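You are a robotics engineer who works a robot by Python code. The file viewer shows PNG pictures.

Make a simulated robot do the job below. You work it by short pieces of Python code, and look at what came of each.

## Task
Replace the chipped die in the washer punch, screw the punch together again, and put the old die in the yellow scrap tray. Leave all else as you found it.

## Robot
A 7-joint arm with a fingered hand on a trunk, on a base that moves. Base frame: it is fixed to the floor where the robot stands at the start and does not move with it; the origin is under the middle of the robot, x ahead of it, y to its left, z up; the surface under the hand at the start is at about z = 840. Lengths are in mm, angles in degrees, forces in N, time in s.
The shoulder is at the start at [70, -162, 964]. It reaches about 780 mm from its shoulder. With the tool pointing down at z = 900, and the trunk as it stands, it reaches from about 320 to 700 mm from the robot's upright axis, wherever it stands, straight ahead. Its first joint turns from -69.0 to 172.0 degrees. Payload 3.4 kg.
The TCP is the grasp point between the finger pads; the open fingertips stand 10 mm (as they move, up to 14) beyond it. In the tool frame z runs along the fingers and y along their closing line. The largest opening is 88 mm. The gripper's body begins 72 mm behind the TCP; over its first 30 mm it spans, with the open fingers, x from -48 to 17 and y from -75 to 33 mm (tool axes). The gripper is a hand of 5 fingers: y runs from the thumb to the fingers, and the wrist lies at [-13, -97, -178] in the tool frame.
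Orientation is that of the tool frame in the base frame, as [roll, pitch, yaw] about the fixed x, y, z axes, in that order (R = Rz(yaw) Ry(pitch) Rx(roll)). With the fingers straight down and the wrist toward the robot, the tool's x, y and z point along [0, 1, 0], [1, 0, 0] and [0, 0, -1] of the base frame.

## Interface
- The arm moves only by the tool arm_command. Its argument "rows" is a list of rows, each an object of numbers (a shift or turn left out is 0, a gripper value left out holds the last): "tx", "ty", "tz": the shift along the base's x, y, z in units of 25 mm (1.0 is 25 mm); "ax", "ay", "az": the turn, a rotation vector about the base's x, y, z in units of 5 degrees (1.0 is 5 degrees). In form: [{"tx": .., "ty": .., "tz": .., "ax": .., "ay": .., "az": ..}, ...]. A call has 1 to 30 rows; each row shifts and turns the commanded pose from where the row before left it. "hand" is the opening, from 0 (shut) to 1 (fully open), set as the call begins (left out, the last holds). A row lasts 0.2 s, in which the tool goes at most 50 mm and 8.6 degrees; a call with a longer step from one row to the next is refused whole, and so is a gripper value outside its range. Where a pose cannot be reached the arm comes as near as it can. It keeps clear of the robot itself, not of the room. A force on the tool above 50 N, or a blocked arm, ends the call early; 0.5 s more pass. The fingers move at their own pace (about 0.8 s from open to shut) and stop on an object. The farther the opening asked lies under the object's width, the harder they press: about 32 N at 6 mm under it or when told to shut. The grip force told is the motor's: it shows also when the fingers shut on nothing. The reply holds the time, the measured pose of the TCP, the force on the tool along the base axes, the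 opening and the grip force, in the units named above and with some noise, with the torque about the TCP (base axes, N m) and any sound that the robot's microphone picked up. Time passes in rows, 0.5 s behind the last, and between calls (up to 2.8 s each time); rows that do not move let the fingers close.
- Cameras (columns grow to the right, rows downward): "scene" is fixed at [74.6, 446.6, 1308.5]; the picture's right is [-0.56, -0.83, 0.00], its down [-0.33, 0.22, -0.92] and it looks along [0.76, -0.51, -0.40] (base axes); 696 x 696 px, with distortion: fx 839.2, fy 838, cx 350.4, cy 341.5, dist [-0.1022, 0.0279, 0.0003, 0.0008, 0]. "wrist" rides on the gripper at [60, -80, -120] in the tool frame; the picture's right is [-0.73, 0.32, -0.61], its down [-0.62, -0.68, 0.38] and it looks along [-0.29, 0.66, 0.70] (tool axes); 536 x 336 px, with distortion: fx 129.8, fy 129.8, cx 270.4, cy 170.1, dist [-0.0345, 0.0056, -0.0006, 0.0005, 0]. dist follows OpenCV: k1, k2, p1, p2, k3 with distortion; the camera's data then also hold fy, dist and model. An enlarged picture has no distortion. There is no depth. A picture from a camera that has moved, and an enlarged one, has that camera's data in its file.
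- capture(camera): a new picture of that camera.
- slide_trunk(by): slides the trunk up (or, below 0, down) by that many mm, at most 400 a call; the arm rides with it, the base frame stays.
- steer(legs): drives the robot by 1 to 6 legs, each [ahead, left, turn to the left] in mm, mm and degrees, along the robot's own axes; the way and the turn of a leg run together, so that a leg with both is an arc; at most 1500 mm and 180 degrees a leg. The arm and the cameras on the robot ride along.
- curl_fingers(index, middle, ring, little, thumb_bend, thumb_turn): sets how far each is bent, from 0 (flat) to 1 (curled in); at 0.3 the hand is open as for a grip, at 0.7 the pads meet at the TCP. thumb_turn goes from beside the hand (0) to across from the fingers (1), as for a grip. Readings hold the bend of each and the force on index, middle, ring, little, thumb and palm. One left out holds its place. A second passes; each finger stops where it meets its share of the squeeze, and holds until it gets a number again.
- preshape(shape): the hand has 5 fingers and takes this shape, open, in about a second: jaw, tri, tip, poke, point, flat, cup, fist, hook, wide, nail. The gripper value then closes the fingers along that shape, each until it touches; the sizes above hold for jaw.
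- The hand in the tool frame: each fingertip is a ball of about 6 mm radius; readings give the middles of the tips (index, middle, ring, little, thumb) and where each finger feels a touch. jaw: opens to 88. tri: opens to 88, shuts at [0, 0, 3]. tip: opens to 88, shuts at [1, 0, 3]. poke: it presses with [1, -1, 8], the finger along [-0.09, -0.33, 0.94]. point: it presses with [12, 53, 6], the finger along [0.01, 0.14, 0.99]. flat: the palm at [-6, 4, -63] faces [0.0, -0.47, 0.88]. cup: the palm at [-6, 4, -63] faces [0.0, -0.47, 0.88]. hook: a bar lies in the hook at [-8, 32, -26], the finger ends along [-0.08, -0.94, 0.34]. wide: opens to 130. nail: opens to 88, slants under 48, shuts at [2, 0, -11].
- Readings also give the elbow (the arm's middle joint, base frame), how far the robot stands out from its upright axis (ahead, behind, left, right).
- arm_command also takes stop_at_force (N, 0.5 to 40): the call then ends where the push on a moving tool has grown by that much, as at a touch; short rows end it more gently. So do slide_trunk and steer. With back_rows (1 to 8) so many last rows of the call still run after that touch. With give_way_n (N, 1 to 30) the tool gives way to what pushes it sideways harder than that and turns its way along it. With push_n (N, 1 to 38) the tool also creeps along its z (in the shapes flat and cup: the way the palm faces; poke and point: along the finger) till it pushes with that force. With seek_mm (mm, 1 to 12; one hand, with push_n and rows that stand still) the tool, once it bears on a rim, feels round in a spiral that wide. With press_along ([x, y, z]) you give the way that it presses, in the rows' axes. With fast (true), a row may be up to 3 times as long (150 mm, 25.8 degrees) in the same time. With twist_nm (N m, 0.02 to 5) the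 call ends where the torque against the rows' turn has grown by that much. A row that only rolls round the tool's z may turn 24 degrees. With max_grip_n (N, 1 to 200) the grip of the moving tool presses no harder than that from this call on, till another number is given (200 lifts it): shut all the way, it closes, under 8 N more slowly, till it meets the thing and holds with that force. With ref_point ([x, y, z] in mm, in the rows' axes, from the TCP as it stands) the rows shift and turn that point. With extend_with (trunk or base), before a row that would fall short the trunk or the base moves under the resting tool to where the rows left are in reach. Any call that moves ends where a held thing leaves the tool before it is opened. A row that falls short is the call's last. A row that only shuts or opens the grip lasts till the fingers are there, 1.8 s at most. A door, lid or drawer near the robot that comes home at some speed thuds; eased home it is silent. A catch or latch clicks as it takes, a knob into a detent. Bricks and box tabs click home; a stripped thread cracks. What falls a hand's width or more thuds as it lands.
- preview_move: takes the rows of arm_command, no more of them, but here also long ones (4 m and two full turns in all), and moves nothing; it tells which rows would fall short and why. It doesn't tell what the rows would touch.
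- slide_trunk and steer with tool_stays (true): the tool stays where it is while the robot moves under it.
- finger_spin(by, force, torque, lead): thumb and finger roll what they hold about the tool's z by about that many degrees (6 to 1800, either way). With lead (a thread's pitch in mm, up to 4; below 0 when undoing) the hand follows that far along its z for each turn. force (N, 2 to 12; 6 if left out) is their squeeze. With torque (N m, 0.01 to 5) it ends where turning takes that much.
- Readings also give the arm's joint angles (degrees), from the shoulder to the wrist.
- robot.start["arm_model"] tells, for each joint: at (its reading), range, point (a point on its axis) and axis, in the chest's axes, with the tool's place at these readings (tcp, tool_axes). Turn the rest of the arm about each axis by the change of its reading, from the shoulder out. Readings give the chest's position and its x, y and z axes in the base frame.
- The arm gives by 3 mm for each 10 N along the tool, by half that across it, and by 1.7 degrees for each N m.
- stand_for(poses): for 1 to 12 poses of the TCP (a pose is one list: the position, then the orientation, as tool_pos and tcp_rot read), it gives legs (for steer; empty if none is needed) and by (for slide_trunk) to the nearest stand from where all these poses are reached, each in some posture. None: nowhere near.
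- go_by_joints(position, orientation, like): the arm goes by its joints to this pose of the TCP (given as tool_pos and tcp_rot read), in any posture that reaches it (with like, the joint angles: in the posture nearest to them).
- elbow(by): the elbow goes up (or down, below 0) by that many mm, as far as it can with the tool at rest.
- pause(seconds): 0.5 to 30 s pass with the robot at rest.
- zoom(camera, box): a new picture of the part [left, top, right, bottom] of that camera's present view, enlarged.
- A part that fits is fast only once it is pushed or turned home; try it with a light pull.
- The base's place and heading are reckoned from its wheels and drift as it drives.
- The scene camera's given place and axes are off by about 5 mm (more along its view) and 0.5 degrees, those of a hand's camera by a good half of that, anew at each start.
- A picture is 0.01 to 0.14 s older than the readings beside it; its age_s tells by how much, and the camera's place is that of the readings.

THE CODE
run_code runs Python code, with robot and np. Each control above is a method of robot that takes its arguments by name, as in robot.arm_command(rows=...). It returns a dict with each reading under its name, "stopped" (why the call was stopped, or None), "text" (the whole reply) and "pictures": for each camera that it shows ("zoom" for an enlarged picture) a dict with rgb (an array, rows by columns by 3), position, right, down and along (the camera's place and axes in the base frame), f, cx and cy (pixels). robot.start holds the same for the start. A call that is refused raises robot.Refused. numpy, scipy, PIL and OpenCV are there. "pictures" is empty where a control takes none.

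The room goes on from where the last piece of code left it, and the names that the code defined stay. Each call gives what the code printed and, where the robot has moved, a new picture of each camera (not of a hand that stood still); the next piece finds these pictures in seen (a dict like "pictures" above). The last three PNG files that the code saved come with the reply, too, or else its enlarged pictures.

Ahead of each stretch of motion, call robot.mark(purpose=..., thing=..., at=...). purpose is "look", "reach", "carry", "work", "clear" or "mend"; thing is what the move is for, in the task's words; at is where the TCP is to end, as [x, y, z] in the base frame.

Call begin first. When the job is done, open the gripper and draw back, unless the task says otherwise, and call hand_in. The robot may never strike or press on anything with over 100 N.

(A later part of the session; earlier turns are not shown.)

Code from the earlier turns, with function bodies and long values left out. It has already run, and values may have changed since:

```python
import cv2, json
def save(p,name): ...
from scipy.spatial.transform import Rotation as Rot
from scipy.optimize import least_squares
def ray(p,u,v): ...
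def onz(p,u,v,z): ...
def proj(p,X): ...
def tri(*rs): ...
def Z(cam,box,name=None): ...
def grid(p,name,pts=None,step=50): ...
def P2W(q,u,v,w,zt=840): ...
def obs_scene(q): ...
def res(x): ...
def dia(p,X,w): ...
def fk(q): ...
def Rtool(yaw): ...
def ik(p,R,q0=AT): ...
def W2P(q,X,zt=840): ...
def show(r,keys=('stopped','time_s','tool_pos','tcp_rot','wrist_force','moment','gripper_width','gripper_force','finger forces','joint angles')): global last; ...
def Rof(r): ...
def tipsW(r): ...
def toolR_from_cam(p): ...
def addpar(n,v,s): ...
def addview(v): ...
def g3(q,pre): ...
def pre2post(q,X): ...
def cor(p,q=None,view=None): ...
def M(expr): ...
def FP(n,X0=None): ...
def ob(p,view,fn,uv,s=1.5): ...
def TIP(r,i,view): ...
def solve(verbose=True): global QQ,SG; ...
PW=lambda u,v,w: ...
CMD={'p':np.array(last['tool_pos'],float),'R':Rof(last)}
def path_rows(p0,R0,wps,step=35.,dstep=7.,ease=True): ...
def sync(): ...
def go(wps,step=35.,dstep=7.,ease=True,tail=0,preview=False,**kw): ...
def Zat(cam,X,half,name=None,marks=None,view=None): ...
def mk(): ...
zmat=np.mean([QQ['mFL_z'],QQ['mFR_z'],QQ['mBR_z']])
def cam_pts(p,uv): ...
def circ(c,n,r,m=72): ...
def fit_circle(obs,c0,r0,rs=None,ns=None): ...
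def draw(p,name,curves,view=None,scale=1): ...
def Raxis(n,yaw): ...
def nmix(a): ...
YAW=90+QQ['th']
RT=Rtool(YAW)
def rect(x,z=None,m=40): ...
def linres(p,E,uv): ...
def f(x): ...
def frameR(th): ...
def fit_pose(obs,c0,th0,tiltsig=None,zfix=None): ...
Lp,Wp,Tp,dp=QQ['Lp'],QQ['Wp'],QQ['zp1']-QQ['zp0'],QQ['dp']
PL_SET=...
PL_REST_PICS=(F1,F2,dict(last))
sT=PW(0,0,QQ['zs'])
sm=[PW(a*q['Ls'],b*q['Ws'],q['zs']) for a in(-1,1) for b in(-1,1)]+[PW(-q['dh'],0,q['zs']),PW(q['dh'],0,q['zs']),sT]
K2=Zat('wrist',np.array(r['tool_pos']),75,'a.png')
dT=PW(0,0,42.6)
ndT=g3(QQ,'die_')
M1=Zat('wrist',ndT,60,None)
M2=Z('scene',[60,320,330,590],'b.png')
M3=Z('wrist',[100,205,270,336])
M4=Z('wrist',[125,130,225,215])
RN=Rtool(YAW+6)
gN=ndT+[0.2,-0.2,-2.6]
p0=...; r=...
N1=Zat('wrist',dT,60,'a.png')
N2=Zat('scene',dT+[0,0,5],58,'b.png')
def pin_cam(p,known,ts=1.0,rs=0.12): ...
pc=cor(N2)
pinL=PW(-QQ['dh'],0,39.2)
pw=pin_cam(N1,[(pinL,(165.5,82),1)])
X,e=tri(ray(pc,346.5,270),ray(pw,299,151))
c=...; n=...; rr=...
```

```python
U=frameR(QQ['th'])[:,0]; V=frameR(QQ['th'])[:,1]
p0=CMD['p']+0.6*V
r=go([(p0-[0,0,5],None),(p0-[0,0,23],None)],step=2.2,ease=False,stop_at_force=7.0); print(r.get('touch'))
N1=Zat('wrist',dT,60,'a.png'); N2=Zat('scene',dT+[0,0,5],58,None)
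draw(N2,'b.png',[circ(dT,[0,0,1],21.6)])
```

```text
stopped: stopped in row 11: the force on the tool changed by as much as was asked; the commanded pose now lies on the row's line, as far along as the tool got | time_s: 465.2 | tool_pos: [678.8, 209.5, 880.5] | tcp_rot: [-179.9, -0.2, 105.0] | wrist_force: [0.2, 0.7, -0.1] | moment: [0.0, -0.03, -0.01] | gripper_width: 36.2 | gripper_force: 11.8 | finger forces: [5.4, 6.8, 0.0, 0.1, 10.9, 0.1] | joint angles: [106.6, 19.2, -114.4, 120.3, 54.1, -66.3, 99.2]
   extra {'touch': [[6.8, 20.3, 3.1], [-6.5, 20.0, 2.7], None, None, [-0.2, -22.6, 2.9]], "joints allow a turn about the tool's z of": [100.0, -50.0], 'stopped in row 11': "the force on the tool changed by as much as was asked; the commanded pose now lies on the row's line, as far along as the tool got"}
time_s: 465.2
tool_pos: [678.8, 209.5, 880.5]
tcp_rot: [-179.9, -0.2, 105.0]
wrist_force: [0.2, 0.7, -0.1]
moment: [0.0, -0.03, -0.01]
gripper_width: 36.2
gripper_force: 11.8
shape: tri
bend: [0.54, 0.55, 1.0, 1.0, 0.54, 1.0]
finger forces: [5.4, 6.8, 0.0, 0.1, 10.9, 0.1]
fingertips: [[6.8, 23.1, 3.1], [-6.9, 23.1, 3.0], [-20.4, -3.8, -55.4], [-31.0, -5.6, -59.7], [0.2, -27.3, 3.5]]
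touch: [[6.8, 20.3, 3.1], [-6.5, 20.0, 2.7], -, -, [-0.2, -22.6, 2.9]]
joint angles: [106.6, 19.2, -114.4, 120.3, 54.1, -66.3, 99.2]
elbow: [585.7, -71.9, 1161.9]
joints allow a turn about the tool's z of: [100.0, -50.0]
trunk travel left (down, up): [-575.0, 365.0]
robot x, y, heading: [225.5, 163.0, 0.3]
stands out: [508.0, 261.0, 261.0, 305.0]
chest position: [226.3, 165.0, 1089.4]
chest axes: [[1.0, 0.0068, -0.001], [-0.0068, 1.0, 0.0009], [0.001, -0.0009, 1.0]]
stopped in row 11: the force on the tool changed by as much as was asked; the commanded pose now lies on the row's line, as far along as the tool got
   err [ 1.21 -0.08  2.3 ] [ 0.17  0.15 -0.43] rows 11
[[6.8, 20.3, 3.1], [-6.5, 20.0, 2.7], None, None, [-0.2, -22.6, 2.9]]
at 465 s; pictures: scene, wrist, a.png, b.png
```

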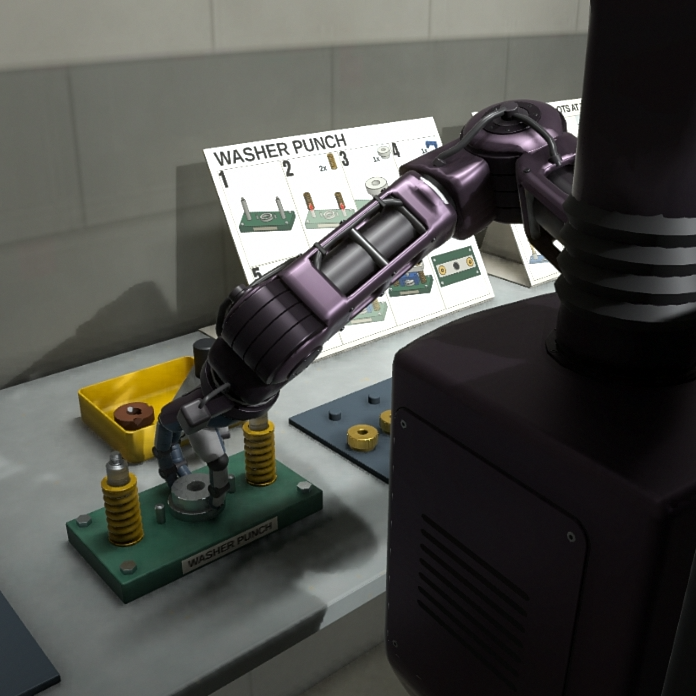

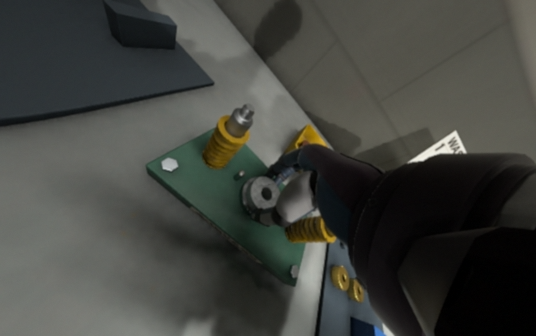

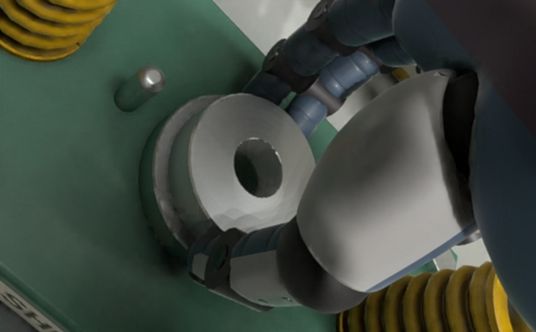

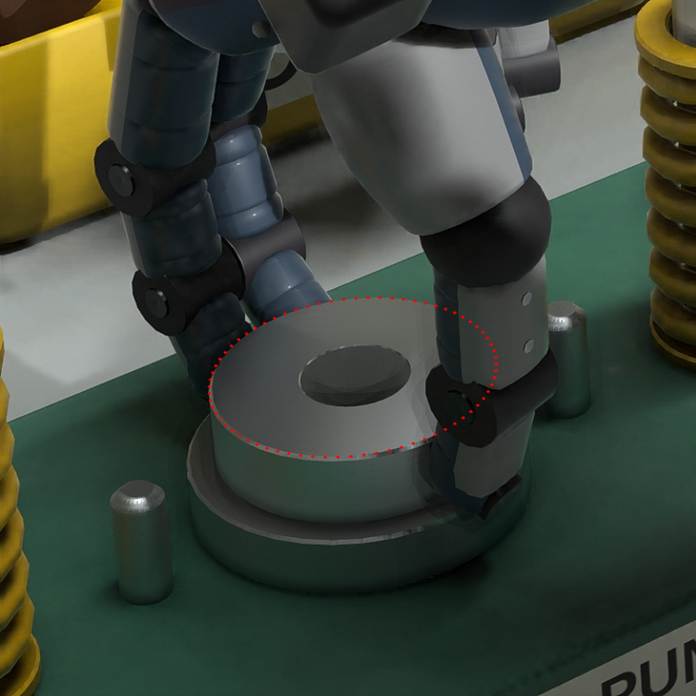

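```python
robot.mark(purpose='clear',thing='new die',at=(CMD['p']+[0,0,60]).tolist())
r=go([(CMD['p'],None)],hand=0.65,tail=1)
save(M3,'a.png'); save(K2,'b.png')
```

```text
stopped: None | time_s: 466.7 | tool_pos: [678.8, 209.2, 880.1] | tcp_rot: [-179.9, -0.2, 105.0] | wrist_force: [-1.0, 0.0, 0.0] | moment: [0.01, -0.03, 0.01] | gripper_width: 57.9 | gripper_force: 0.1 | finger forces: [0.1, 0.1, 0.0, 0.0, 0.0, 0.0] | joint angles: [106.5, 19.2, -114.5, 120.3, 54.0, -66.3, 99.2]
   extra {'mean force': [0.1, 0.25, 0.15], "joints allow a turn about the tool's z of": [100.0, -50.0]}
   err [ 0.  -0.3 -0.4] [0. 0. 0.] rows 2
at 467 s; pictures: scene, wrist, a.png, b.png
```

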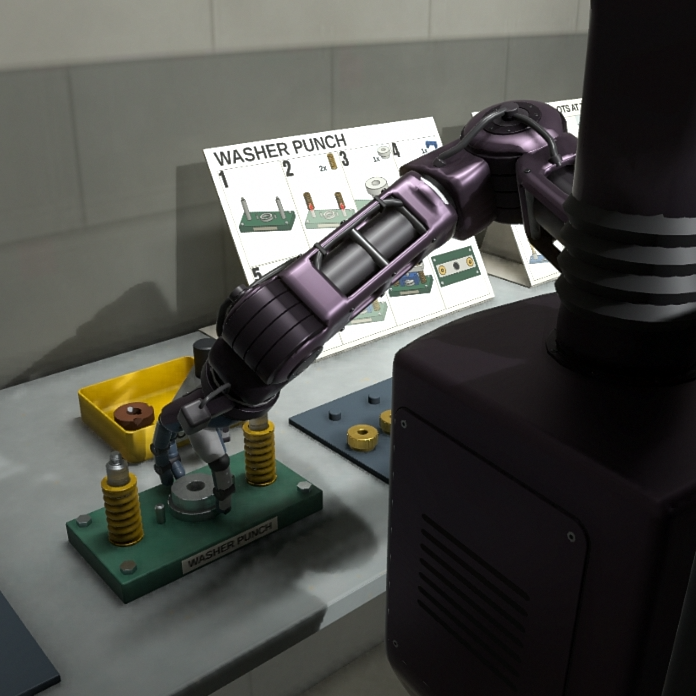

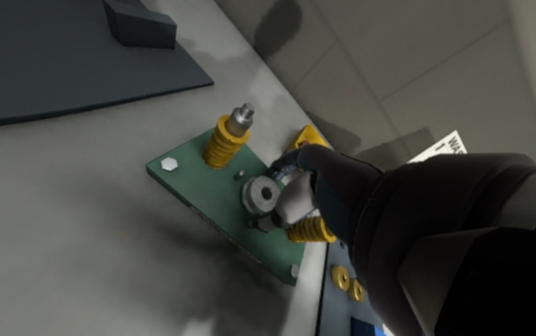

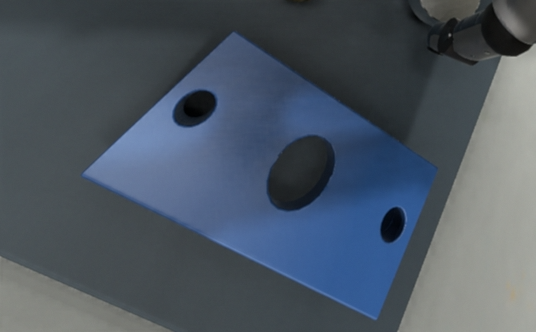

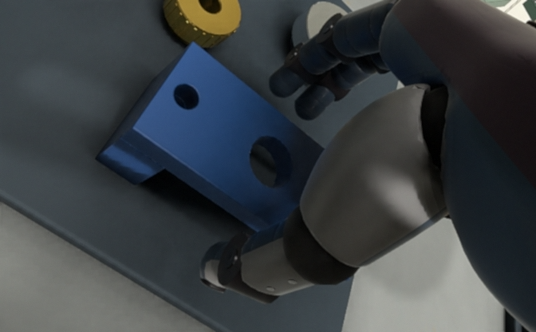

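```python
Ls,Ws,dh=QQ['Ls'],QQ['Ws'],QQ['dh']; Hs=QQ['zs']-QQ['Hb']
p3=cor(M3); p2=cor(K2)
cS,RS,xS=fit_pose([(p3,(-Ls,-Ws,0),(82,176),1),(p3,(-Ls,Ws,0),(234,31),1),(p3,(Ls,Ws,0),(438,168),1),(p3,(Ls,-Ws,0),(377,320),1),(p3,(-dh,0,0),(196,108),1),(p3,(dh,0,0),(393,225),1),
  (p2,(-Ls,-Ws,0),(133,127),3),(p2,(-Ls,Ws,0),(193,41),3),(p2,(-dh,0,0),(186,96),3),(p2,(0,0,0),(270,162),3)],[662,-95,882],7.4,tiltsig=.1)
RSg=Rtool(90+xS[3]); gS2=np.array([cS[0],cS[1],zmat+Hs-1.3]); print(gS2)
robot.mark(purpose='reach',thing='blue stripper bridge',at=gS2.tolist())
p0=CMD['p'].copy()
r=go([(p0+[0,0,50],None),(PW(10,-3,124),None),(PW(80,-15,130),None),(PW(180,-38,120),RSg),(gS2+[0,0,52],RSg),(gS2+[0,0,22],RSg)],step=32,tail=1); stO=r
sm2=[cS+RS@np.array(m) for m in [(-Ls,-Ws,0),(-Ls,Ws,0),(-dh,0,0),(0,0,0),(Ls,-Ws,0)]]
O1=Zat('wrist',cS,75,'a.png',sm2); O2=Zat('scene',dT,58,'b.png')
```

```text
pose [662.58 -95.53 881.8    8.36  -0.01   0.  ] sig [0.09 0.14 0.33 0.11 0.1  0.1 ] res [-0.3  0.1  0.6  0.8  0.   0.6 -0.5 -0.2  0.1  0.2  0.4 -0.6 -0.4 -0.5 -0.2 -0.4 -0.2 -0.5  0.2 -0.9 -0.1  0. ]
[662.58 -95.53 881.01]
stopped: None | time_s: 470.9 | tool_pos: [660.8, -97.4, 903.5] | tcp_rot: [179.9, -0.2, 98.5] | wrist_force: [0.0, 0.1, 1.7] | moment: [0.01, -0.04, 0.01] | gripper_width: 57.9 | gripper_force: 0.0 | finger forces: [0.1, 0.1, 0.0, 0.0, 0.1, 0.0] | joint angles: [119.1, 80.7, -123.2, 129.4, 63.6, -56.4, 48.9]
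   extra {"joints allow a turn about the tool's z of": [70.0, -120.0]}
   err [-1.78 -1.87  0.49] [ 0.21 -0.07  0.14] rows 19
a.png [[140.6, 133.1], [200.1, 54.5], [191.3, 104.4], [269.8, 163.0], [339.5, 271.4]]
at 471 s; pictures: scene, wrist, a.png, b.png
```

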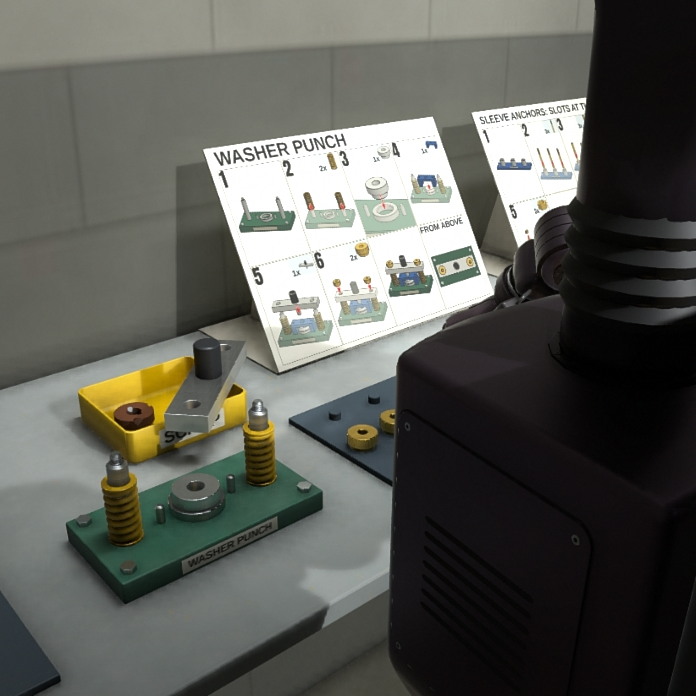

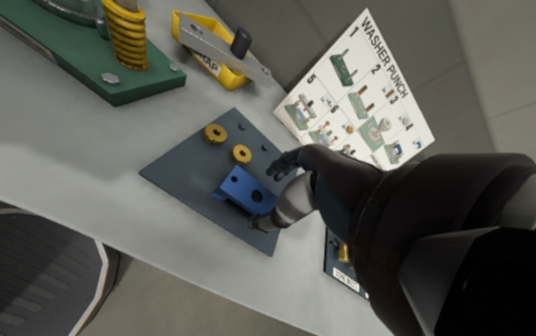

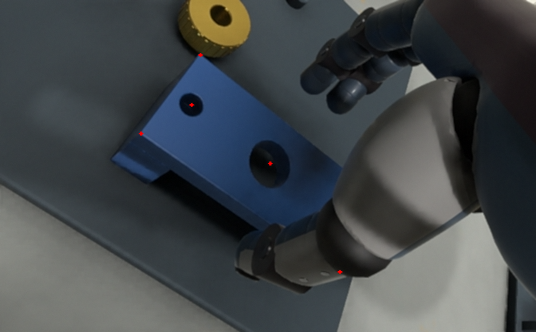

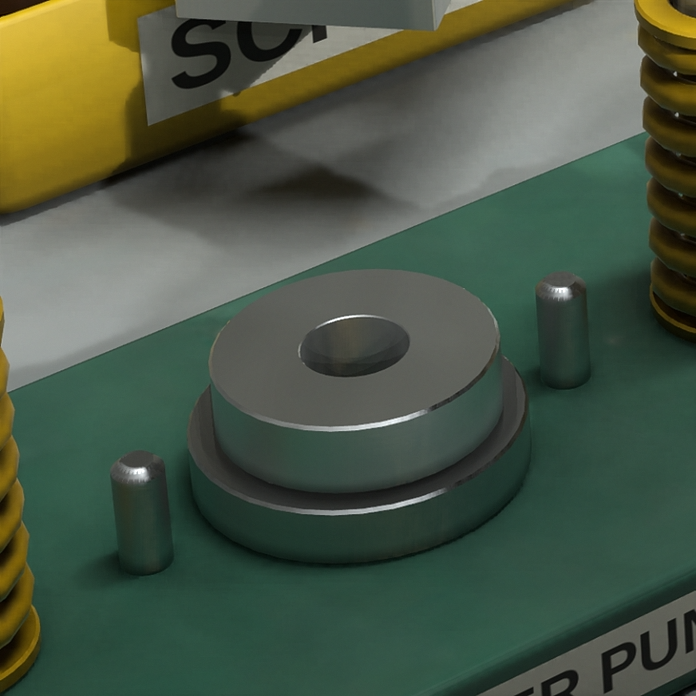

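```python
CMD['p']=(CMD['p']+2*np.array(last['tool_pos']))/3
r=go([(gS2,RSg)],step=11)
r=go([(CMD['p']+0.4*(gS2-np.array(r['tool_pos'])),None)],hand=0,max_grip_n=16,tail=7); print(r['fingertips'],r.get('touch'))
O3=Zat('wrist',cS,75,'c.png',sm2)
if min(r['finger forces'][0],r['finger forces'][1],r['finger forces'][4])>2:
    homeS=np.array([677.0,209.6,896.0])
    robot.mark(purpose='carry',thing='blue stripper bridge',at=homeS.tolist())
    p0=CMD['p'].copy()
    r=go([(p0+[0,0,40],None),(PW(240,-50,115),None),(PW(140,-30,156),RT),(PW(30,-6,158),None),(PW(0,0,135),None),(homeS+[0,0,26],RT)],step=24,tail=2); print(r['fingertips'],r.get('touch'))
stP=r
P1=Zat('wrist',sT+[0,0,20],75,'a.png'); P2=Zat('scene',sT+[0,0,0],70,'b.png')
```

```text
stopped: None | time_s: 472.1 | tool_pos: [662.7, -94.9, 880.9] | tcp_rot: [179.9, -0.2, 98.5] | wrist_force: [-1.4, 0.0, 0.4] | moment: [0.02, 0.0, 0.01] | gripper_width: 57.9 | gripper_force: 0.1 | finger forces: [0.0, 0.0, 0.1, 0.0, 0.1, 0.0] | joint angles: [115.4, 79.9, -124.4, 128.9, 58.9, -53.4, 51.7]
   extra {"joints allow a turn about the tool's z of": [80.0, -120.0]}
   err [ 0.12  0.63 -0.11] [ 0.21 -0.07  0.14] rows 4
stopped: None | time_s: 474.8 | tool_pos: [662.9, -94.6, 880.4] | tcp_rot: [179.9, -0.2, 98.5] | wrist_force: [1.0, 0.9, -0.9] | moment: [-0.01, -0.03, 0.01] | gripper_width: 33.0 | gripper_force: 15.9 | finger forces: [8.1, 8.3, 0.0, 0.1, 15.4, 0.0] | joint angles: [115.3, 79.9, -124.4, 128.9, 58.8, -53.3, 51.8]
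   extra {'mean force': [0.74, 0.0, 0.05], 'touch': [[8.0, 20.6, 3.2], [-8.0, 19.8, 3.6], None, None, [0.4, -19.9, 1.8]], "joints allow a turn about the tool's z of": [80.0, -120.0]}
   err [ 0.36  1.18 -0.65] [ 0.21 -0.07  0.14] rows 8
[[7.8, 23.4, 3.8], [-7.9, 23.3, 3.3], [-21.0, -4.9, -53.7], [-29.8, -6.6, -59.3], [-0.2, -23.5, 1.8]] [[8.0, 20.6, 3.2], [-8.0, 19.8, 3.6], None, None, [0.4, -19.9, 1.8]]
c.png [[128.1, 126.8], [190.1, 42.8], [182.1, 96.7], [267.3, 163.1], [344.5, 283.5]]
stopped: None | time_s: 480.2 | tool_pos: [677.7, 209.4, 920.4] | tcp_rot: [180.0, -0.2, 98.0] | wrist_force: [0.1, 0.0, -3.9] | moment: [0.01, 0.0, 0.03] | gripper_width: 32.3 | gripper_force: 15.8 | finger forces: [8.0, 7.5, 0.0, 0.1, 15.4, 0.1] | joint angles: [116.2, 15.5, -117.2, 120.2, 62.8, -65.9, 106.4]
   extra {'mean force': [-0.14, 0.05, -4.73], 'touch': [[7.6, 18.8, 2.8], [-7.1, 19.1, 2.6], None, None, [0.0, -20.8, 2.2]], "joints allow a turn about the tool's z of": [90.0, -50.0]}
   err [ 0.7 -0.2 -1.6] [0.2  0.03 0.57] rows 26
[[8.1, 22.1, 3.6], [-7.6, 23.9, 2.2], [-21.2, -4.1, -55.0], [-30.3, -4.4, -59.1], [-0.2, -23.5, 1.8]] [[7.6, 18.8, 2.8], [-7.1, 19.1, 2.6], None, None, [0.0, -20.8, 2.2]]
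at 480 s; pictures: scene, wrist, c.png, a.png, b.png
```

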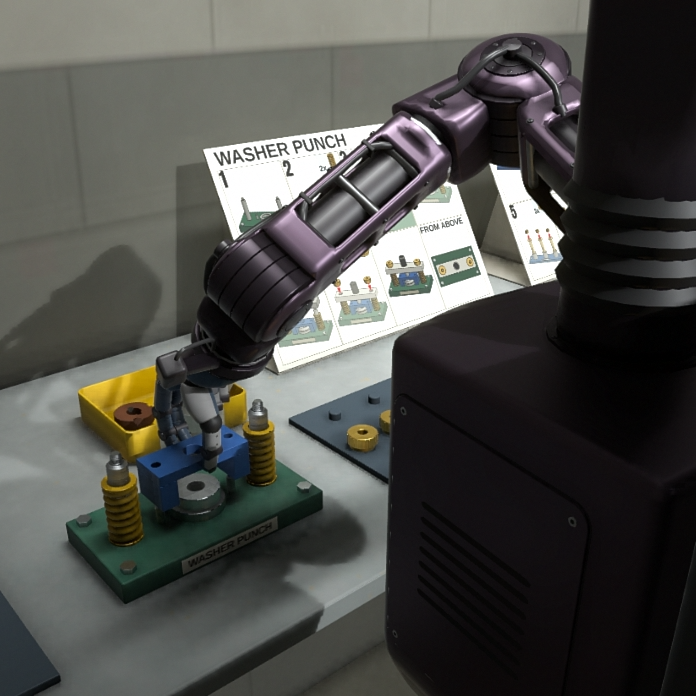

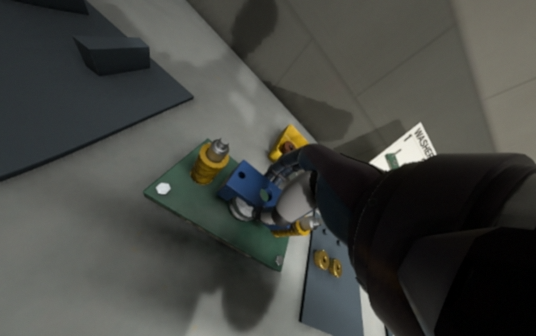

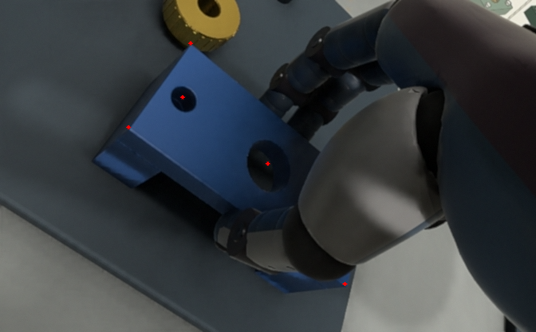

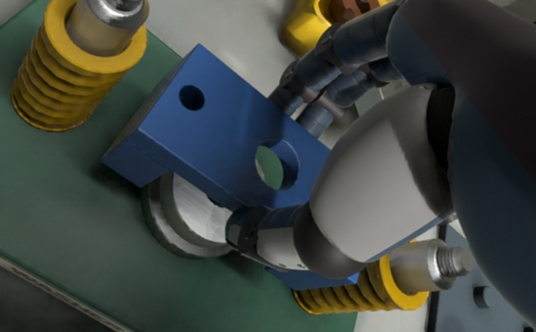

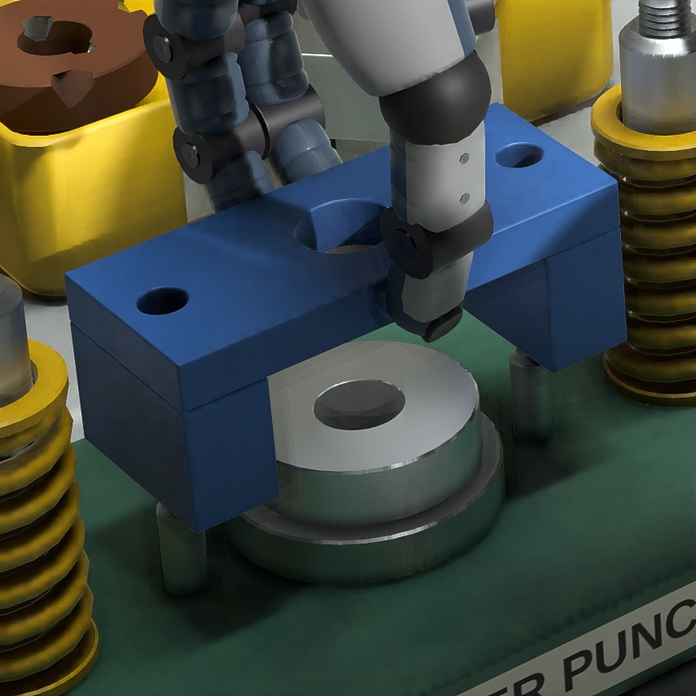

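```python
def blob(p,X,rad_mm=8):
    """centroid of the bright bolt head near X"""
    pc=cor(p); uv=proj(pc,X)[0]; poly=proj(pc,circ(X,[0,0,1],rad_mm+2))
    m=np.zeros(p['rgb'].shape[:2],np.uint8); cv2.fillPoly(m,[poly.round().astype(np.int32)],1)
    g=p['rgb'].astype(float); s=g[...,0]*1.0
    v=s[m>0]; t=(np.percentile(v,92)+np.percentile(v,10))/2
    yy,xx=np.nonzero((m>0)&(s>t)); return np.array([xx.mean(),yy.mean()]),uv
def wrist_pinned():
    q=QQ; out=[]
    for X in (PW(-q['bu'],-q['bv'],q['bz']),PW(q['bu'],-q['bv'],q['bz'])):
        p=Zat('wrist',X,45); c,uv=blob(p,X); out.append((p,X,c)); print('bolt',c,uv,p['f'])
    return out
def pin_multi(obs,ts=1.0,rs=0.12):
    def mk(p,x):
        pc=cor(p); C=np.stack([pc['right'],pc['down'],pc['along']],1)
        o=dict(pc); o['position']=pc['position']+x[:3]; o['right'],o['down'],o['along']=(Rot.from_rotvec(np.radians(x[3:])).as_matrix()@C).T; return o
    def f(x): return np.concatenate([(proj(mk(p,x),X)[0]-uv)/1.5 for p,X,uv in obs]+[x[:3]/ts,x[3:]/rs])
    r=least_squares(f,np.zeros(6)); print('cam shift',r.x,'res',r.fun[:-6].round(1)); return lambda p:mk(p,r.x)
bo=wrist_pinned(); fix=pin_multi(bo)
print([p['position'] for p,_,_ in bo],P1['position'])
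pc=cor(P2); pw=fix(P1); Li=QQ['Li']
c,R,x=fit_pose([(pc,(-Ls,-Ws,0),(177,366),1.5),(pc,(-Ls,-Ws,-Hs),(196,532),1.5),(pc,(-Ls,Ws,0),(65,274),1.5),(pc,(-Ls,Ws,-Hs),(83,437),2),(pc,(Ls,-Ws,0),(618,181),1.5),(pc,(Ls,-Ws,-Hs),(627,340),1.5),(pc,(Ls,Ws,0),(498,102),2),(pc,(-dh,0,0),(162,301),1),(pc,(dh,0,0),(519,154),1),(pc,(-Li,-Ws,-Hs),(279,494),1.5),(pc,(Li,-Ws,-Hs),(554,372),1.5),
 (pw,(-Ls,-Ws,0),(138,127),1.5),(pw,(-Ls,Ws,0),(199,42),1.5),(pw,(-dh,0,0),(191,97),1),(pw,(-Ls,-Ws,-Hs),(101,160),1.5)],PW(0,0,80),7.4)
for s in(-1,1): print('hole bottom',W2P(QQ,c+R@[s*dh,0,-Hs],QQ['zt']))
save(bo[0][0],'a.png'); save(bo[1][0],'b.png')
```

```text
bolt [269.12 170.25] [273.85 164.66] 722.2
bolt [275.56 166.27] [269.59 162.94] 726.5
cam shift [ 1.02  0.38 -1.25  0.1  -0.02 -0.16] res [ 0.8 -0.7 -1.3  0.8]
[array([ 590.5,  255.8, 1040.8]), array([ 590.5,  255.8, 1040.8])] [ 590.5  255.8 1040.8]
pose [676.28 209.19 923.44   8.03  -0.54  -0.1 ] sig [0.32 0.13 0.24 0.18 0.15 0.31] res [ 0.5 -0.5  0.6  1.4 -0.3 -1.2  1.1 -0.1 -0.6 -0.6 -0.2  0.1 -0.6 -1.  -0.2 -0.2  0.5  0.2  0.1  2.  -0.   0.7 -0.7  0.2  0.5 -1.1  1.2 -1.4 -0.6  0.4]
hole bottom [-37.22  -1.92  46.51]
hole bottom [37.51 -1.14 47.23]
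at 480 s; pictures: a.png, b.png
```

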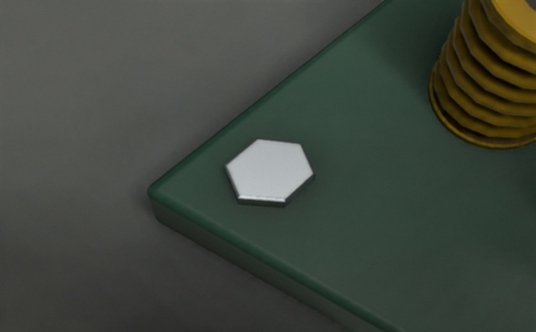

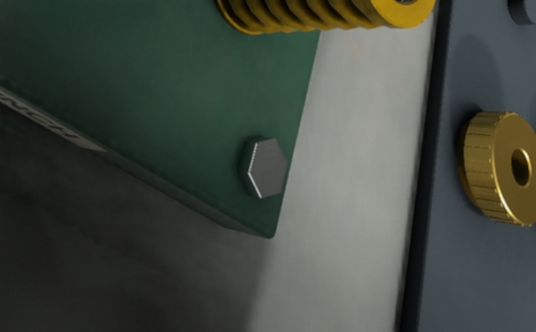

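```python
fix=pin_multi([(bo[0][0],bo[0][1],np.array([269,170.])),(bo[1][0],bo[1][1],np.array([268.5,168.]))]); pw=fix(P1)
c,R,x=fit_pose([(pc,(-Ls,-Ws,0),(177,366),1.5),(pc,(-Ls,-Ws,-Hs),(196,532),1.5),(pc,(-Ls,Ws,0),(65,274),1.5),(pc,(-Ls,Ws,-Hs),(83,437),2),(pc,(Ls,-Ws,0),(618,181),1.5),(pc,(Ls,-Ws,-Hs),(627,340),1.5),(pc,(Ls,Ws,0),(498,102),2),(pc,(-dh,0,0),(162,301),1),(pc,(dh,0,0),(519,154),1),(pc,(-Li,-Ws,-Hs),(279,494),1.5),(pc,(Li,-Ws,-Hs),(554,372),1.5),
 (pw,(-Ls,-Ws,0),(138,127),1.5),(pw,(-Ls,Ws,0),(199,42),1.5),(pw,(-dh,0,0),(191,97),1),(pw,(-Ls,-Ws,-Hs),(101,160),1.5)],PW(0,0,80),7.4)
for s in(-1,1): print('hole bottom',W2P(QQ,c+R@[s*dh,0,-Hs],QQ['zt']))
print('pins',[W2P(QQ,onz(cor(N2),*uv,QQ['zt']+39.3),QQ['zt']) for uv in [(137,486),(561,307)]])
print(c-np.array(last['tool_pos']))
```

```text
cam shift [ 0.98  0.21  0.1   0.01 -0.04 -0.  ] res [ 0.1 -0.2 -0.  -0. ]
pose [677.27 208.84 922.8    7.87  -0.63  -0.03] sig [0.33 0.13 0.24 0.18 0.15 0.31] res [ 0.2 -0.6  0.5  1.1 -0.1 -1.2  1.4 -0.3 -0.9 -0.6 -0.3  0.  -0.5 -0.9 -0.4 -0.3  0.4  0.4  0.   1.7 -0.1  0.5 -0.5  0.3  0.3  0.1  0.7 -0.5 -0.2  0.2]
hole bottom [-36.69  -0.93  45.83]
hole bottom [38.04 -0.35 46.64]
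pins [array([-37.28,  -0.09,  39.3 ]), array([37.27, -0.5 , 39.3 ])]
[-0.43 -0.56  2.4 ]
at 480 s; pictures: none, as the robot has not moved
```

```python
p0=CMD['p']-0.3*U+0.4*V; R1=Rot.from_rotvec(np.radians([0.5,0,-0.65])).as_matrix()@CMD['R']
r=go([(p0-[0,0,3],R1),(p0-[0,0,29],None)],step=2.2,ease=False,stop_at_force=9.0); print(r.get('touch'))
P1=Zat('wrist',sT,75,'a.png',sm); P2=Zat('scene',sT+[0,0,-5],65,'b.png',sm)
```

```text
stopped: None | time_s: 483.3 | tool_pos: [677.3, 210.5, 894.6] | tcp_rot: [180.0, -0.4, 97.1] | wrist_force: [0.7, -0.1, 2.0] | moment: [0.04, -0.02, 0.0] | gripper_width: 32.6 | gripper_force: 15.7 | finger forces: [8.4, 8.3, 0.0, 0.0, 15.6, 0.1] | joint angles: [112.8, 14.3, -119.2, 119.8, 58.4, -66.1, 110.0]
   extra {'touch': [[8.8, 19.4, 3.9], [-6.2, 18.9, 3.9], None, None, [-0.3, -21.2, 1.8]], "joints allow a turn about the tool's z of": [90.0, -50.0]}
   err [-0.06  0.55  1.6 ] [-0.1   0.05  0.32] rows 14
[[8.8, 19.4, 3.9], [-6.2, 18.9, 3.9], None, None, [-0.3, -21.2, 1.8]]
a.png [[128.2, 130.2], [188.9, 45.5], [344.8, 284.6], [365.9, 190.2], [181.6, 99.6], [341.2, 222.4], [267.0, 165.3]]
b.png [[166.7, 470.8], [48.8, 366.6], [635.6, 271.5], [509.8, 181.4], [151.0, 399.4], [532.8, 241.7], [347.7, 318.2]]
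at 483 s; pictures: scene, wrist, a.png, b.png
```

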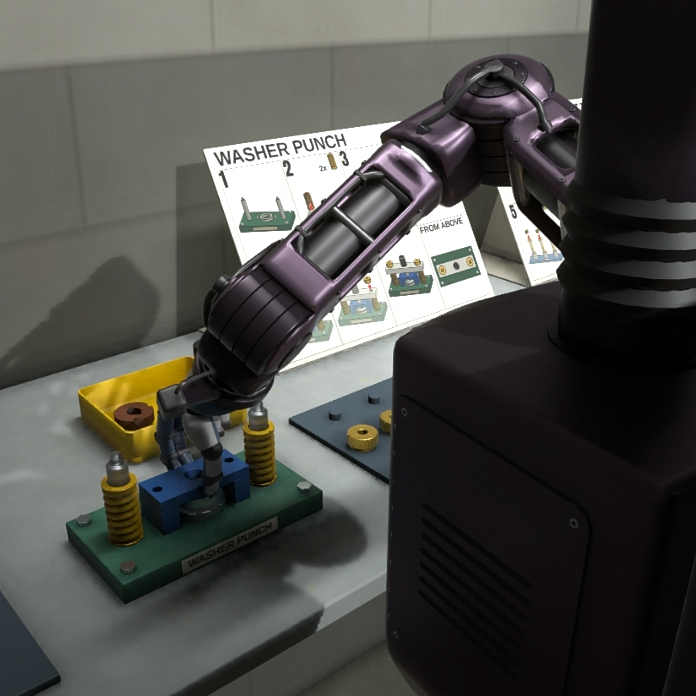

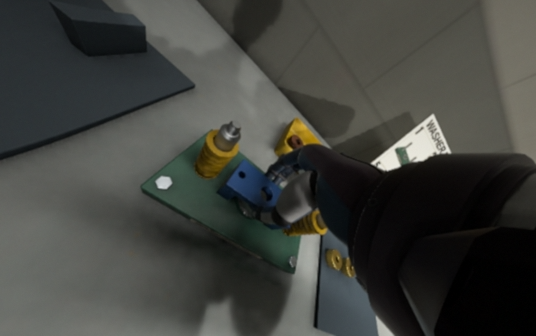

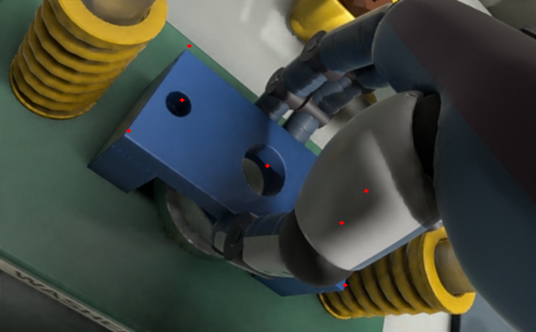

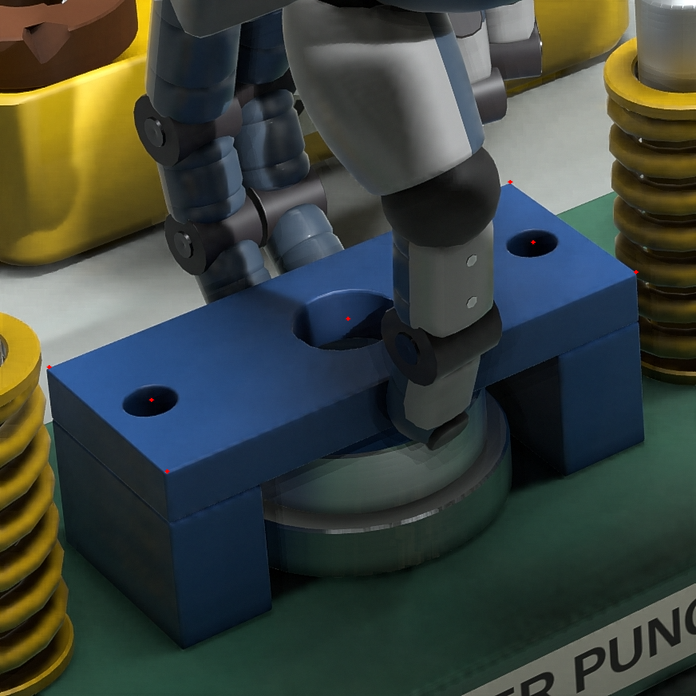

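```python
robot.mark(purpose='clear',thing='blue stripper bridge',at=(CMD['p']+[0,0,60]).tolist())
r=go([(CMD['p'],None)],hand=0.62,tail=1)
pc=cor(M2); pw=cor(PL_REST_PICS[0]); Hk=QQ['zk']-QQ['zp1']
cP,RPl,xP=fit_pose([(pc,(-Lp,Wp,0),(275,239),1),(pc,(-Lp,-Wp,0),(387,243),1),(pc,(-Lp,Wp,-Tp),(277,283),1),(pc,(-Lp,-Wp,-Tp),(389,287),1),(pc,(Lp,-Wp,0),(486,53),1),(pc,(-dp,0,0),(346,215),1),(pc,(0,0,Hk),(384,62),1.5),
 (pw,(-Lp,-Wp,0),(151,112),1.5),(pw,(-Lp,Wp,0),(206,73),1.5),(pw,(-dp,0,0),(209,114),1.5),(pw,(Lp,-Wp,0),(366,268),1.5),(pw,(Lp,Wp,0),(377,215),1.5)],[853,114,899],50,tiltsig=.3)
kP=cP+[0,0,Hk]; RPg=Rtool(90+xP[3]); print(kP,PL_SET['tool_pos'])
robot.mark(purpose='reach',thing='top plate',at=(kP-[0,0,15]).tolist())
p0=CMD['p'].copy()
r=go([(p0+[0,0,50],None),(PW(15,40,128),Rtool(YAW+8)),(PW(90,130,130),Rtool(YAW+37)),(kP+[0,0,22],RPg)],step=30,tail=1); stQ=r
Q1=Zat('wrist',kP-[0,0,20],90,'a.png',[kP,cP+RPl@[-dp,0,0],cP+RPl@[-Lp,-Wp,0],cP+RPl@[-Lp,Wp,0],cP+RPl@[dp,0,0]]); Q2=Zat('scene',kP,58,'b.png',np.vstack([[kP],tipsW(r)]))
```

```text
stopped: None | time_s: 485.9 | tool_pos: [677.4, 210.2, 894.8] | tcp_rot: [-179.9, -0.4, 97.1] | wrist_force: [0.1, 0.8, 0.2] | moment: [-0.02, 0.01, 0.0] | gripper_width: 55.2 | gripper_force: 0.1 | finger forces: [0.0, 0.1, 0.0, 0.0, 0.1, 0.0] | joint angles: [112.9, 14.3, -119.2, 119.8, 58.6, -66.2, 109.8]
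   extra {'mean force': [0.11, 0.08, -0.19], "joints allow a turn about the tool's z of": [90.0, -50.0]}
   err [0.04 0.25 1.8 ] [-0.12  0.15  0.33] rows 2
pose [852.28 113.74 899.9   50.88  -0.11   0.02] sig [0.44 0.24 0.33 0.14 0.2  0.21] res [-0.5 -0.1 -0.9  1.6  1.7 -1.8  0.3  0.  -1.   0.3 -0.6 -0.  -0.2 -0.5 -0.1  0.4 -1.4 -0.2  0.6  0.   0.2  0.9 -0.8  1.3 -0.4  0.1]
[852.28 113.74 936.69] [853.3, 114.4, 920.7]
stopped: None | time_s: 489.1 | tool_pos: [852.4, 115.6, 958.0] | tcp_rot: [179.9, -0.1, 141.1] | wrist_force: [-0.1, 0.3, 0.1] | moment: [0.03, 0.0, -0.03] | gripper_width: 55.2 | gripper_force: 0.0 | finger forces: [0.0, 0.0, 0.0, 0.0, 0.0, 0.0] | joint angles: [100.5, 27.8, -101.5, 68.0, 110.1, -51.4, -15.2]
   extra {"joints allow a turn about the tool's z of": [110.0, -30.0]}
   err [ 0.12  1.86 -0.69] [0.14 0.01 0.22] rows 14
a.png [[292.2, 153.7], [137.1, 86.3], [53.4, 90.6], [128.1, 26.7], [350.2, 237.8]]
b.png [[347.3, 346.7], [133.2, 268.7], [164.5, 230.6], [373.6, -42.0], [391.0, -86.2], [517.3, 263.0]]
at 489 s; pictures: scene, wrist, a.png, b.png
```

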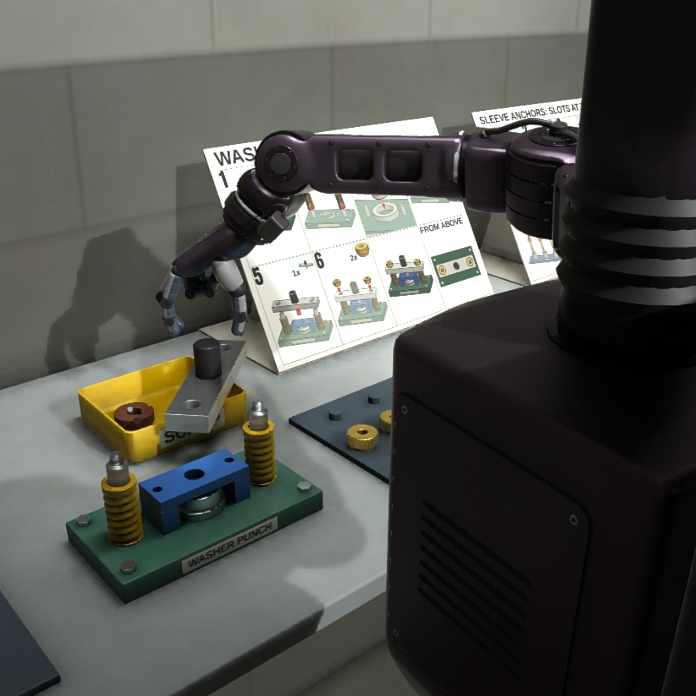

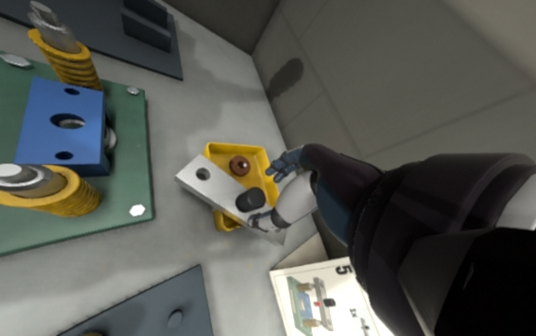

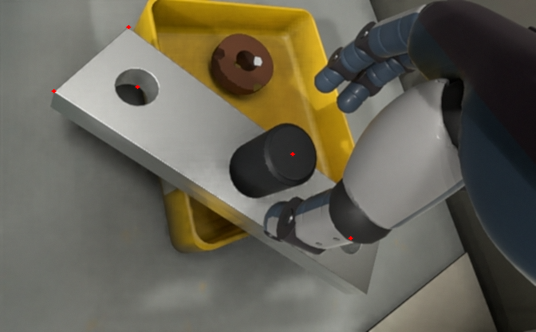

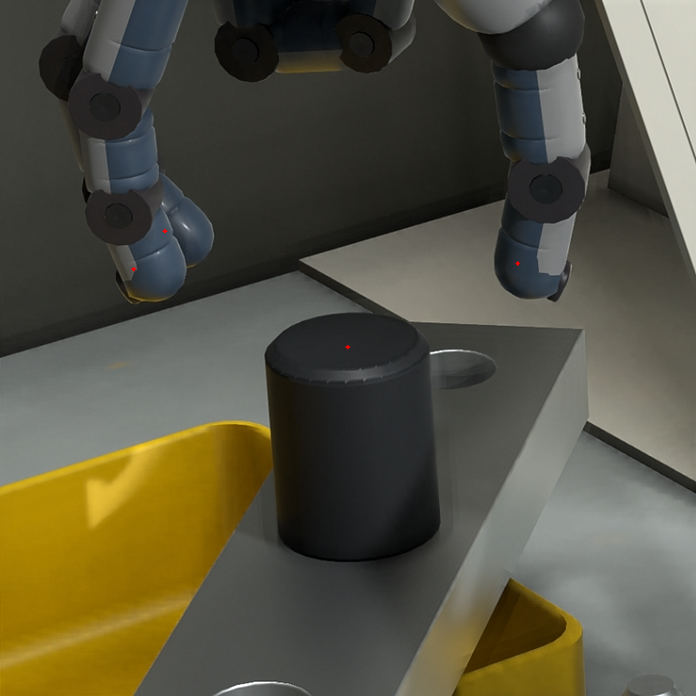

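```python
r=go([(CMD['p']+[0,-0.3,-36.5],None)],step=14,hand=0.52)
r=go([(CMD['p'],None)],hand=0,max_grip_n=22,tail=7); print(r['fingertips'],r.get('touch'))
Q3=Zat('wrist',kP-[0,0,20],90,'c.png',[kP,cP+RPl@[-dp,0,0],cP+RPl@[-Lp,-Wp,0],cP+RPl@[-Lp,Wp,0],cP+RPl@[dp,0,0]])
if min(r['finger forces'][0],r['finger forces'][1],r['finger forces'][4])>4:
    homeP=np.array([677.0,209.3,962.0])
    robot.mark(purpose='carry',thing='top plate',at=homeP.tolist())
    p0=CMD['p'].copy()
    r=go([(p0+[0,0,45],None),(PW(100,145,150),Rtool(90+xP[3]-5)),(PW(40,70,166),Rtool(YAW+14)),(PW(3,8,164),Rtool(YAW+0.5)),(homeP+[0,0,36],RT)],step=18,dstep=4.5,tail=2); print(r['fingertips'],r.get('touch'))
stR=r
R1p=Z('wrist',[150,100,340,280],'a.png'); R2p=Z('scene',[60,330,320,590],'b.png')
```

```text
stopped: None | time_s: 490.4 | tool_pos: [851.6, 112.9, 919.8] | tcp_rot: [179.9, -0.1, 141.1] | wrist_force: [-0.5, 0.7, -0.1] | moment: [0.02, 0.01, 0.01] | gripper_width: 45.5 | gripper_force: 0.1 | finger forces: [0.0, 0.0, 0.1, 0.1, 0.1, 0.1] | joint angles: [98.3, 28.0, -104.4, 68.8, 110.1, -46.9, -15.7]
   extra {"joints allow a turn about the tool's z of": [120.0, -40.0]}
   err [-0.68 -0.54 -2.39] [0.14 0.01 0.22] rows 5
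stopped: None | time_s: 493.3 | tool_pos: [852.1, 113.2, 920.0] | tcp_rot: [179.8, 0.0, 141.1] | wrist_force: [1.8, -0.9, -0.2] | moment: [-0.01, -0.04, 0.0] | gripper_width: 19.7 | gripper_force: 15.4 | finger forces: [9.2, 9.9, 0.1, 0.0, 16.0, 0.1] | joint angles: [98.4, 28.0, -104.4, 68.9, 110.1, -46.8, -15.7]
   extra {'mean force': [1.08, 0.28, 0.05], 'touch': [[6.5, 15.3, 4.3], [-5.9, 14.0, 4.5], None, None, [1.4, -13.9, 1.5]], "joints allow a turn about the tool's z of": [120.0, -40.0]}
   err [-0.18 -0.24 -2.19] [ 0.16 -0.13  0.22] rows 8
[[6.9, 17.7, 4.2], [-8.0, 16.5, 3.9], [-22.0, -4.7, -54.8], [-30.5, -5.1, -58.7], [0.1, -16.0, 2.0]] [[6.5, 15.3, 4.3], [-5.9, 14.0, 4.5], None, None, [1.4, -13.9, 1.5]]
c.png [[297.2, 149.8], [113.3, 72.4], [16.7, 72.1], [101.4, 5.0], [351.4, 251.1]]
stopped: None | time_s: 498.3 | tool_pos: [678.0, 208.3, 995.6] | tcp_rot: [-179.7, -0.2, 97.9] | wrist_force: [0.6, -0.1, -7.6] | moment: [-0.01, 0.02, -0.01] | gripper_width: 19.0 | gripper_force: 21.6 | finger forces: [12.1, 11.0, 0.0, 0.0, 20.7, 0.0] | joint angles: [130.2, 15.8, -116.9, 117.6, 79.5, -61.1, 97.7]
   extra {'mean force': [-0.19, -0.04, -7.73], 'touch': [[8.1, 14.9, 2.7], [-5.2, 14.2, 5.5], None, None, [0.8, -13.9, 2.4]], "joints allow a turn about the tool's z of": [70.0, -130.0]}
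   err [ 1.  -1.  -2.4] [0.16 0.32 0.48] rows 22
[[8.2, 17.6, 3.0], [-7.2, 15.9, 3.5], [-20.7, -3.7, -55.5], [-30.5, -5.1, -58.7], [0.1, -16.0, 2.0]] [[8.1, 14.9, 2.7], [-5.2, 14.2, 5.5], None, None, [0.8, -13.9, 2.4]]
at 498 s; pictures: scene, wrist, c.png, a.png, b.png
```

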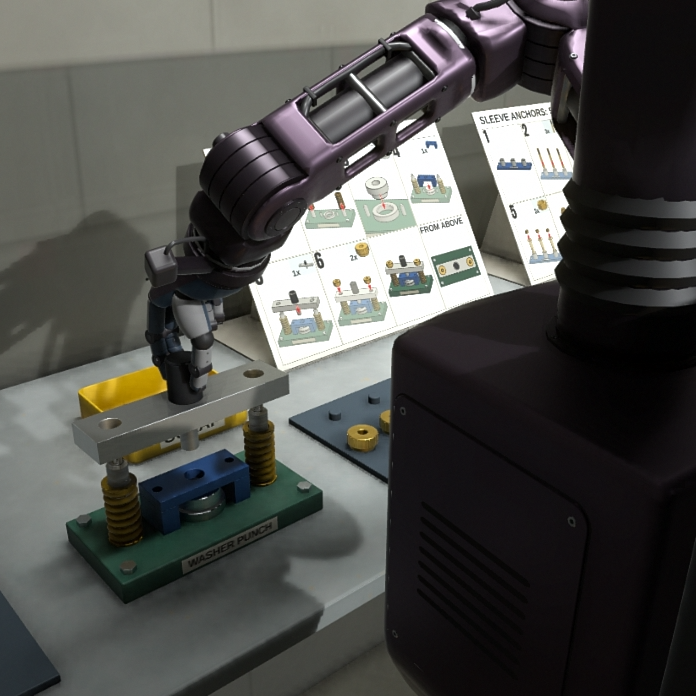

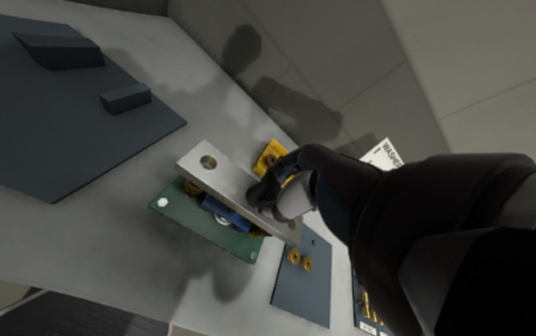

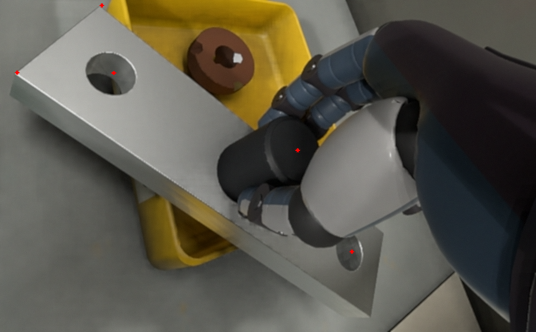

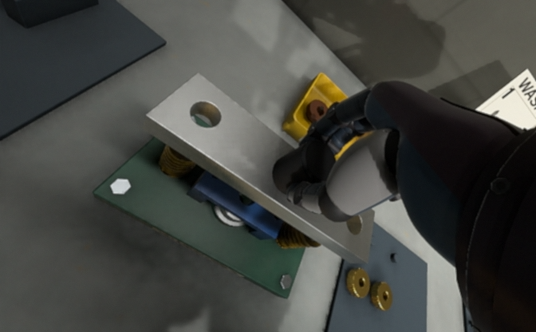

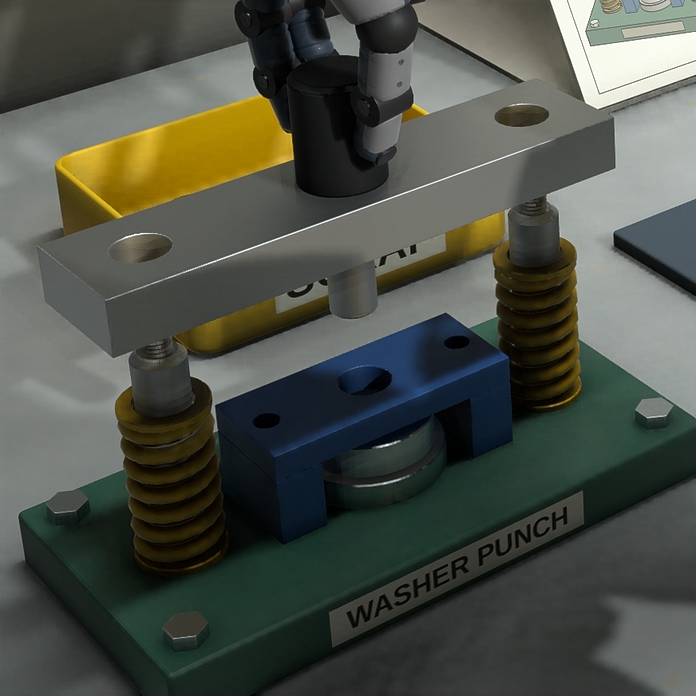

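```python
q=QQ
bFL,bFR=PW(-q['bu'],-q['bv'],q['bz']),PW(q['bu'],-q['bv'],q['bz'])
fix=pin_multi([(R1p,bFL,np.array([120.5,186.])),(R1p,bFR,np.array([285.5,282.]))],ts=1.0)
pc=cor(R2p); pw=fix(R1p)
c,R,x=fit_pose([(pc,(-Lp,-Wp,0),(106,300),1),(pc,(-Lp,-Wp,-Tp),(112,358),1),(pc,(-Lp,Wp,0),(37,245),1),(pc,(-Lp,Wp,-Tp),(45,302),1),(pc,(Lp,-Wp,0),(615,117),1),(pc,(Lp,-Wp,-Tp),(615,168),1),(pc,(Lp,Wp,0),(538,77),1.5),(pc,(-dp,0,0),(140.5,247),1),(pc,(dp,0,0),(522,115),1),
 (pw,(-Lp,-Wp,0),(147,115),1.2),(pw,(-Lp,Wp,0),(198,73),1.2),(pw,(-dp,0,0),(206,115),1),(pw,(Lp,-Wp,0),(365,264),1.2),(pw,(Lp,Wp,0),(375,209),1.2)],PW(0,0,133),7.4)
for s in(-1,1): print('hole bottom',W2P(QQ,c+R@[s*dp,0,-Tp],QQ['zt']))
print('punch tip',W2P(QQ,c+R@[0,0,-Tp-29.5],QQ['zt']))
print(c-np.array(last['tool_pos']))
S1=Zat('scene',PW(-80,0,115),58,'a.png',[c+R@np.array(m) for m in [(-Lp,-Wp,0),(-Lp,-Wp,-Tp),(-Lp,Wp,0),(-dp,0,0)]])
S2=Zat('scene',PW(80,0,115),58,'b.png',[c+R@np.array(m) for m in [(Lp,-Wp,0),(Lp,-Wp,-Tp),(Lp,Wp,0),(dp,0,0)]])
```

```text
cam shift [ 1.   -0.51  0.32 -0.04 -0.07  0.02] res [ 0.4 -0.   1.  -0.5]
pose [678.08 210.88 975.27   8.43   0.39   1.11] sig [0.36 0.15 0.24 0.13 0.11 0.36] res [-0.3  0.4  1.4 -0.2  0.3  0.4  0.4 -1.2 -0.9  0.6  0.7 -0.  -1.4  0.6 -0.4  1.1  0.2  0.4 -1.1 -1.   0.4 -1.4  0.6 -1.5  3.  -0.4  0.8  1.9]
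hole bottom [-73.61  -1.16 114.69]
hole bottom [ 69.98   1.35 113.32]
punch tip [-2.08 -0.44 84.51]
[  0.08   2.58 -20.33]
a.png [[303.9, 329.7], [321.0, 456.8], [152.5, 207.9], [380.1, 214.0]]
b.png [[497.7, 259.9], [501.3, 375.0], [318.9, 169.3], [287.7, 255.0]]
at 498 s; pictures: a.png, b.png
```

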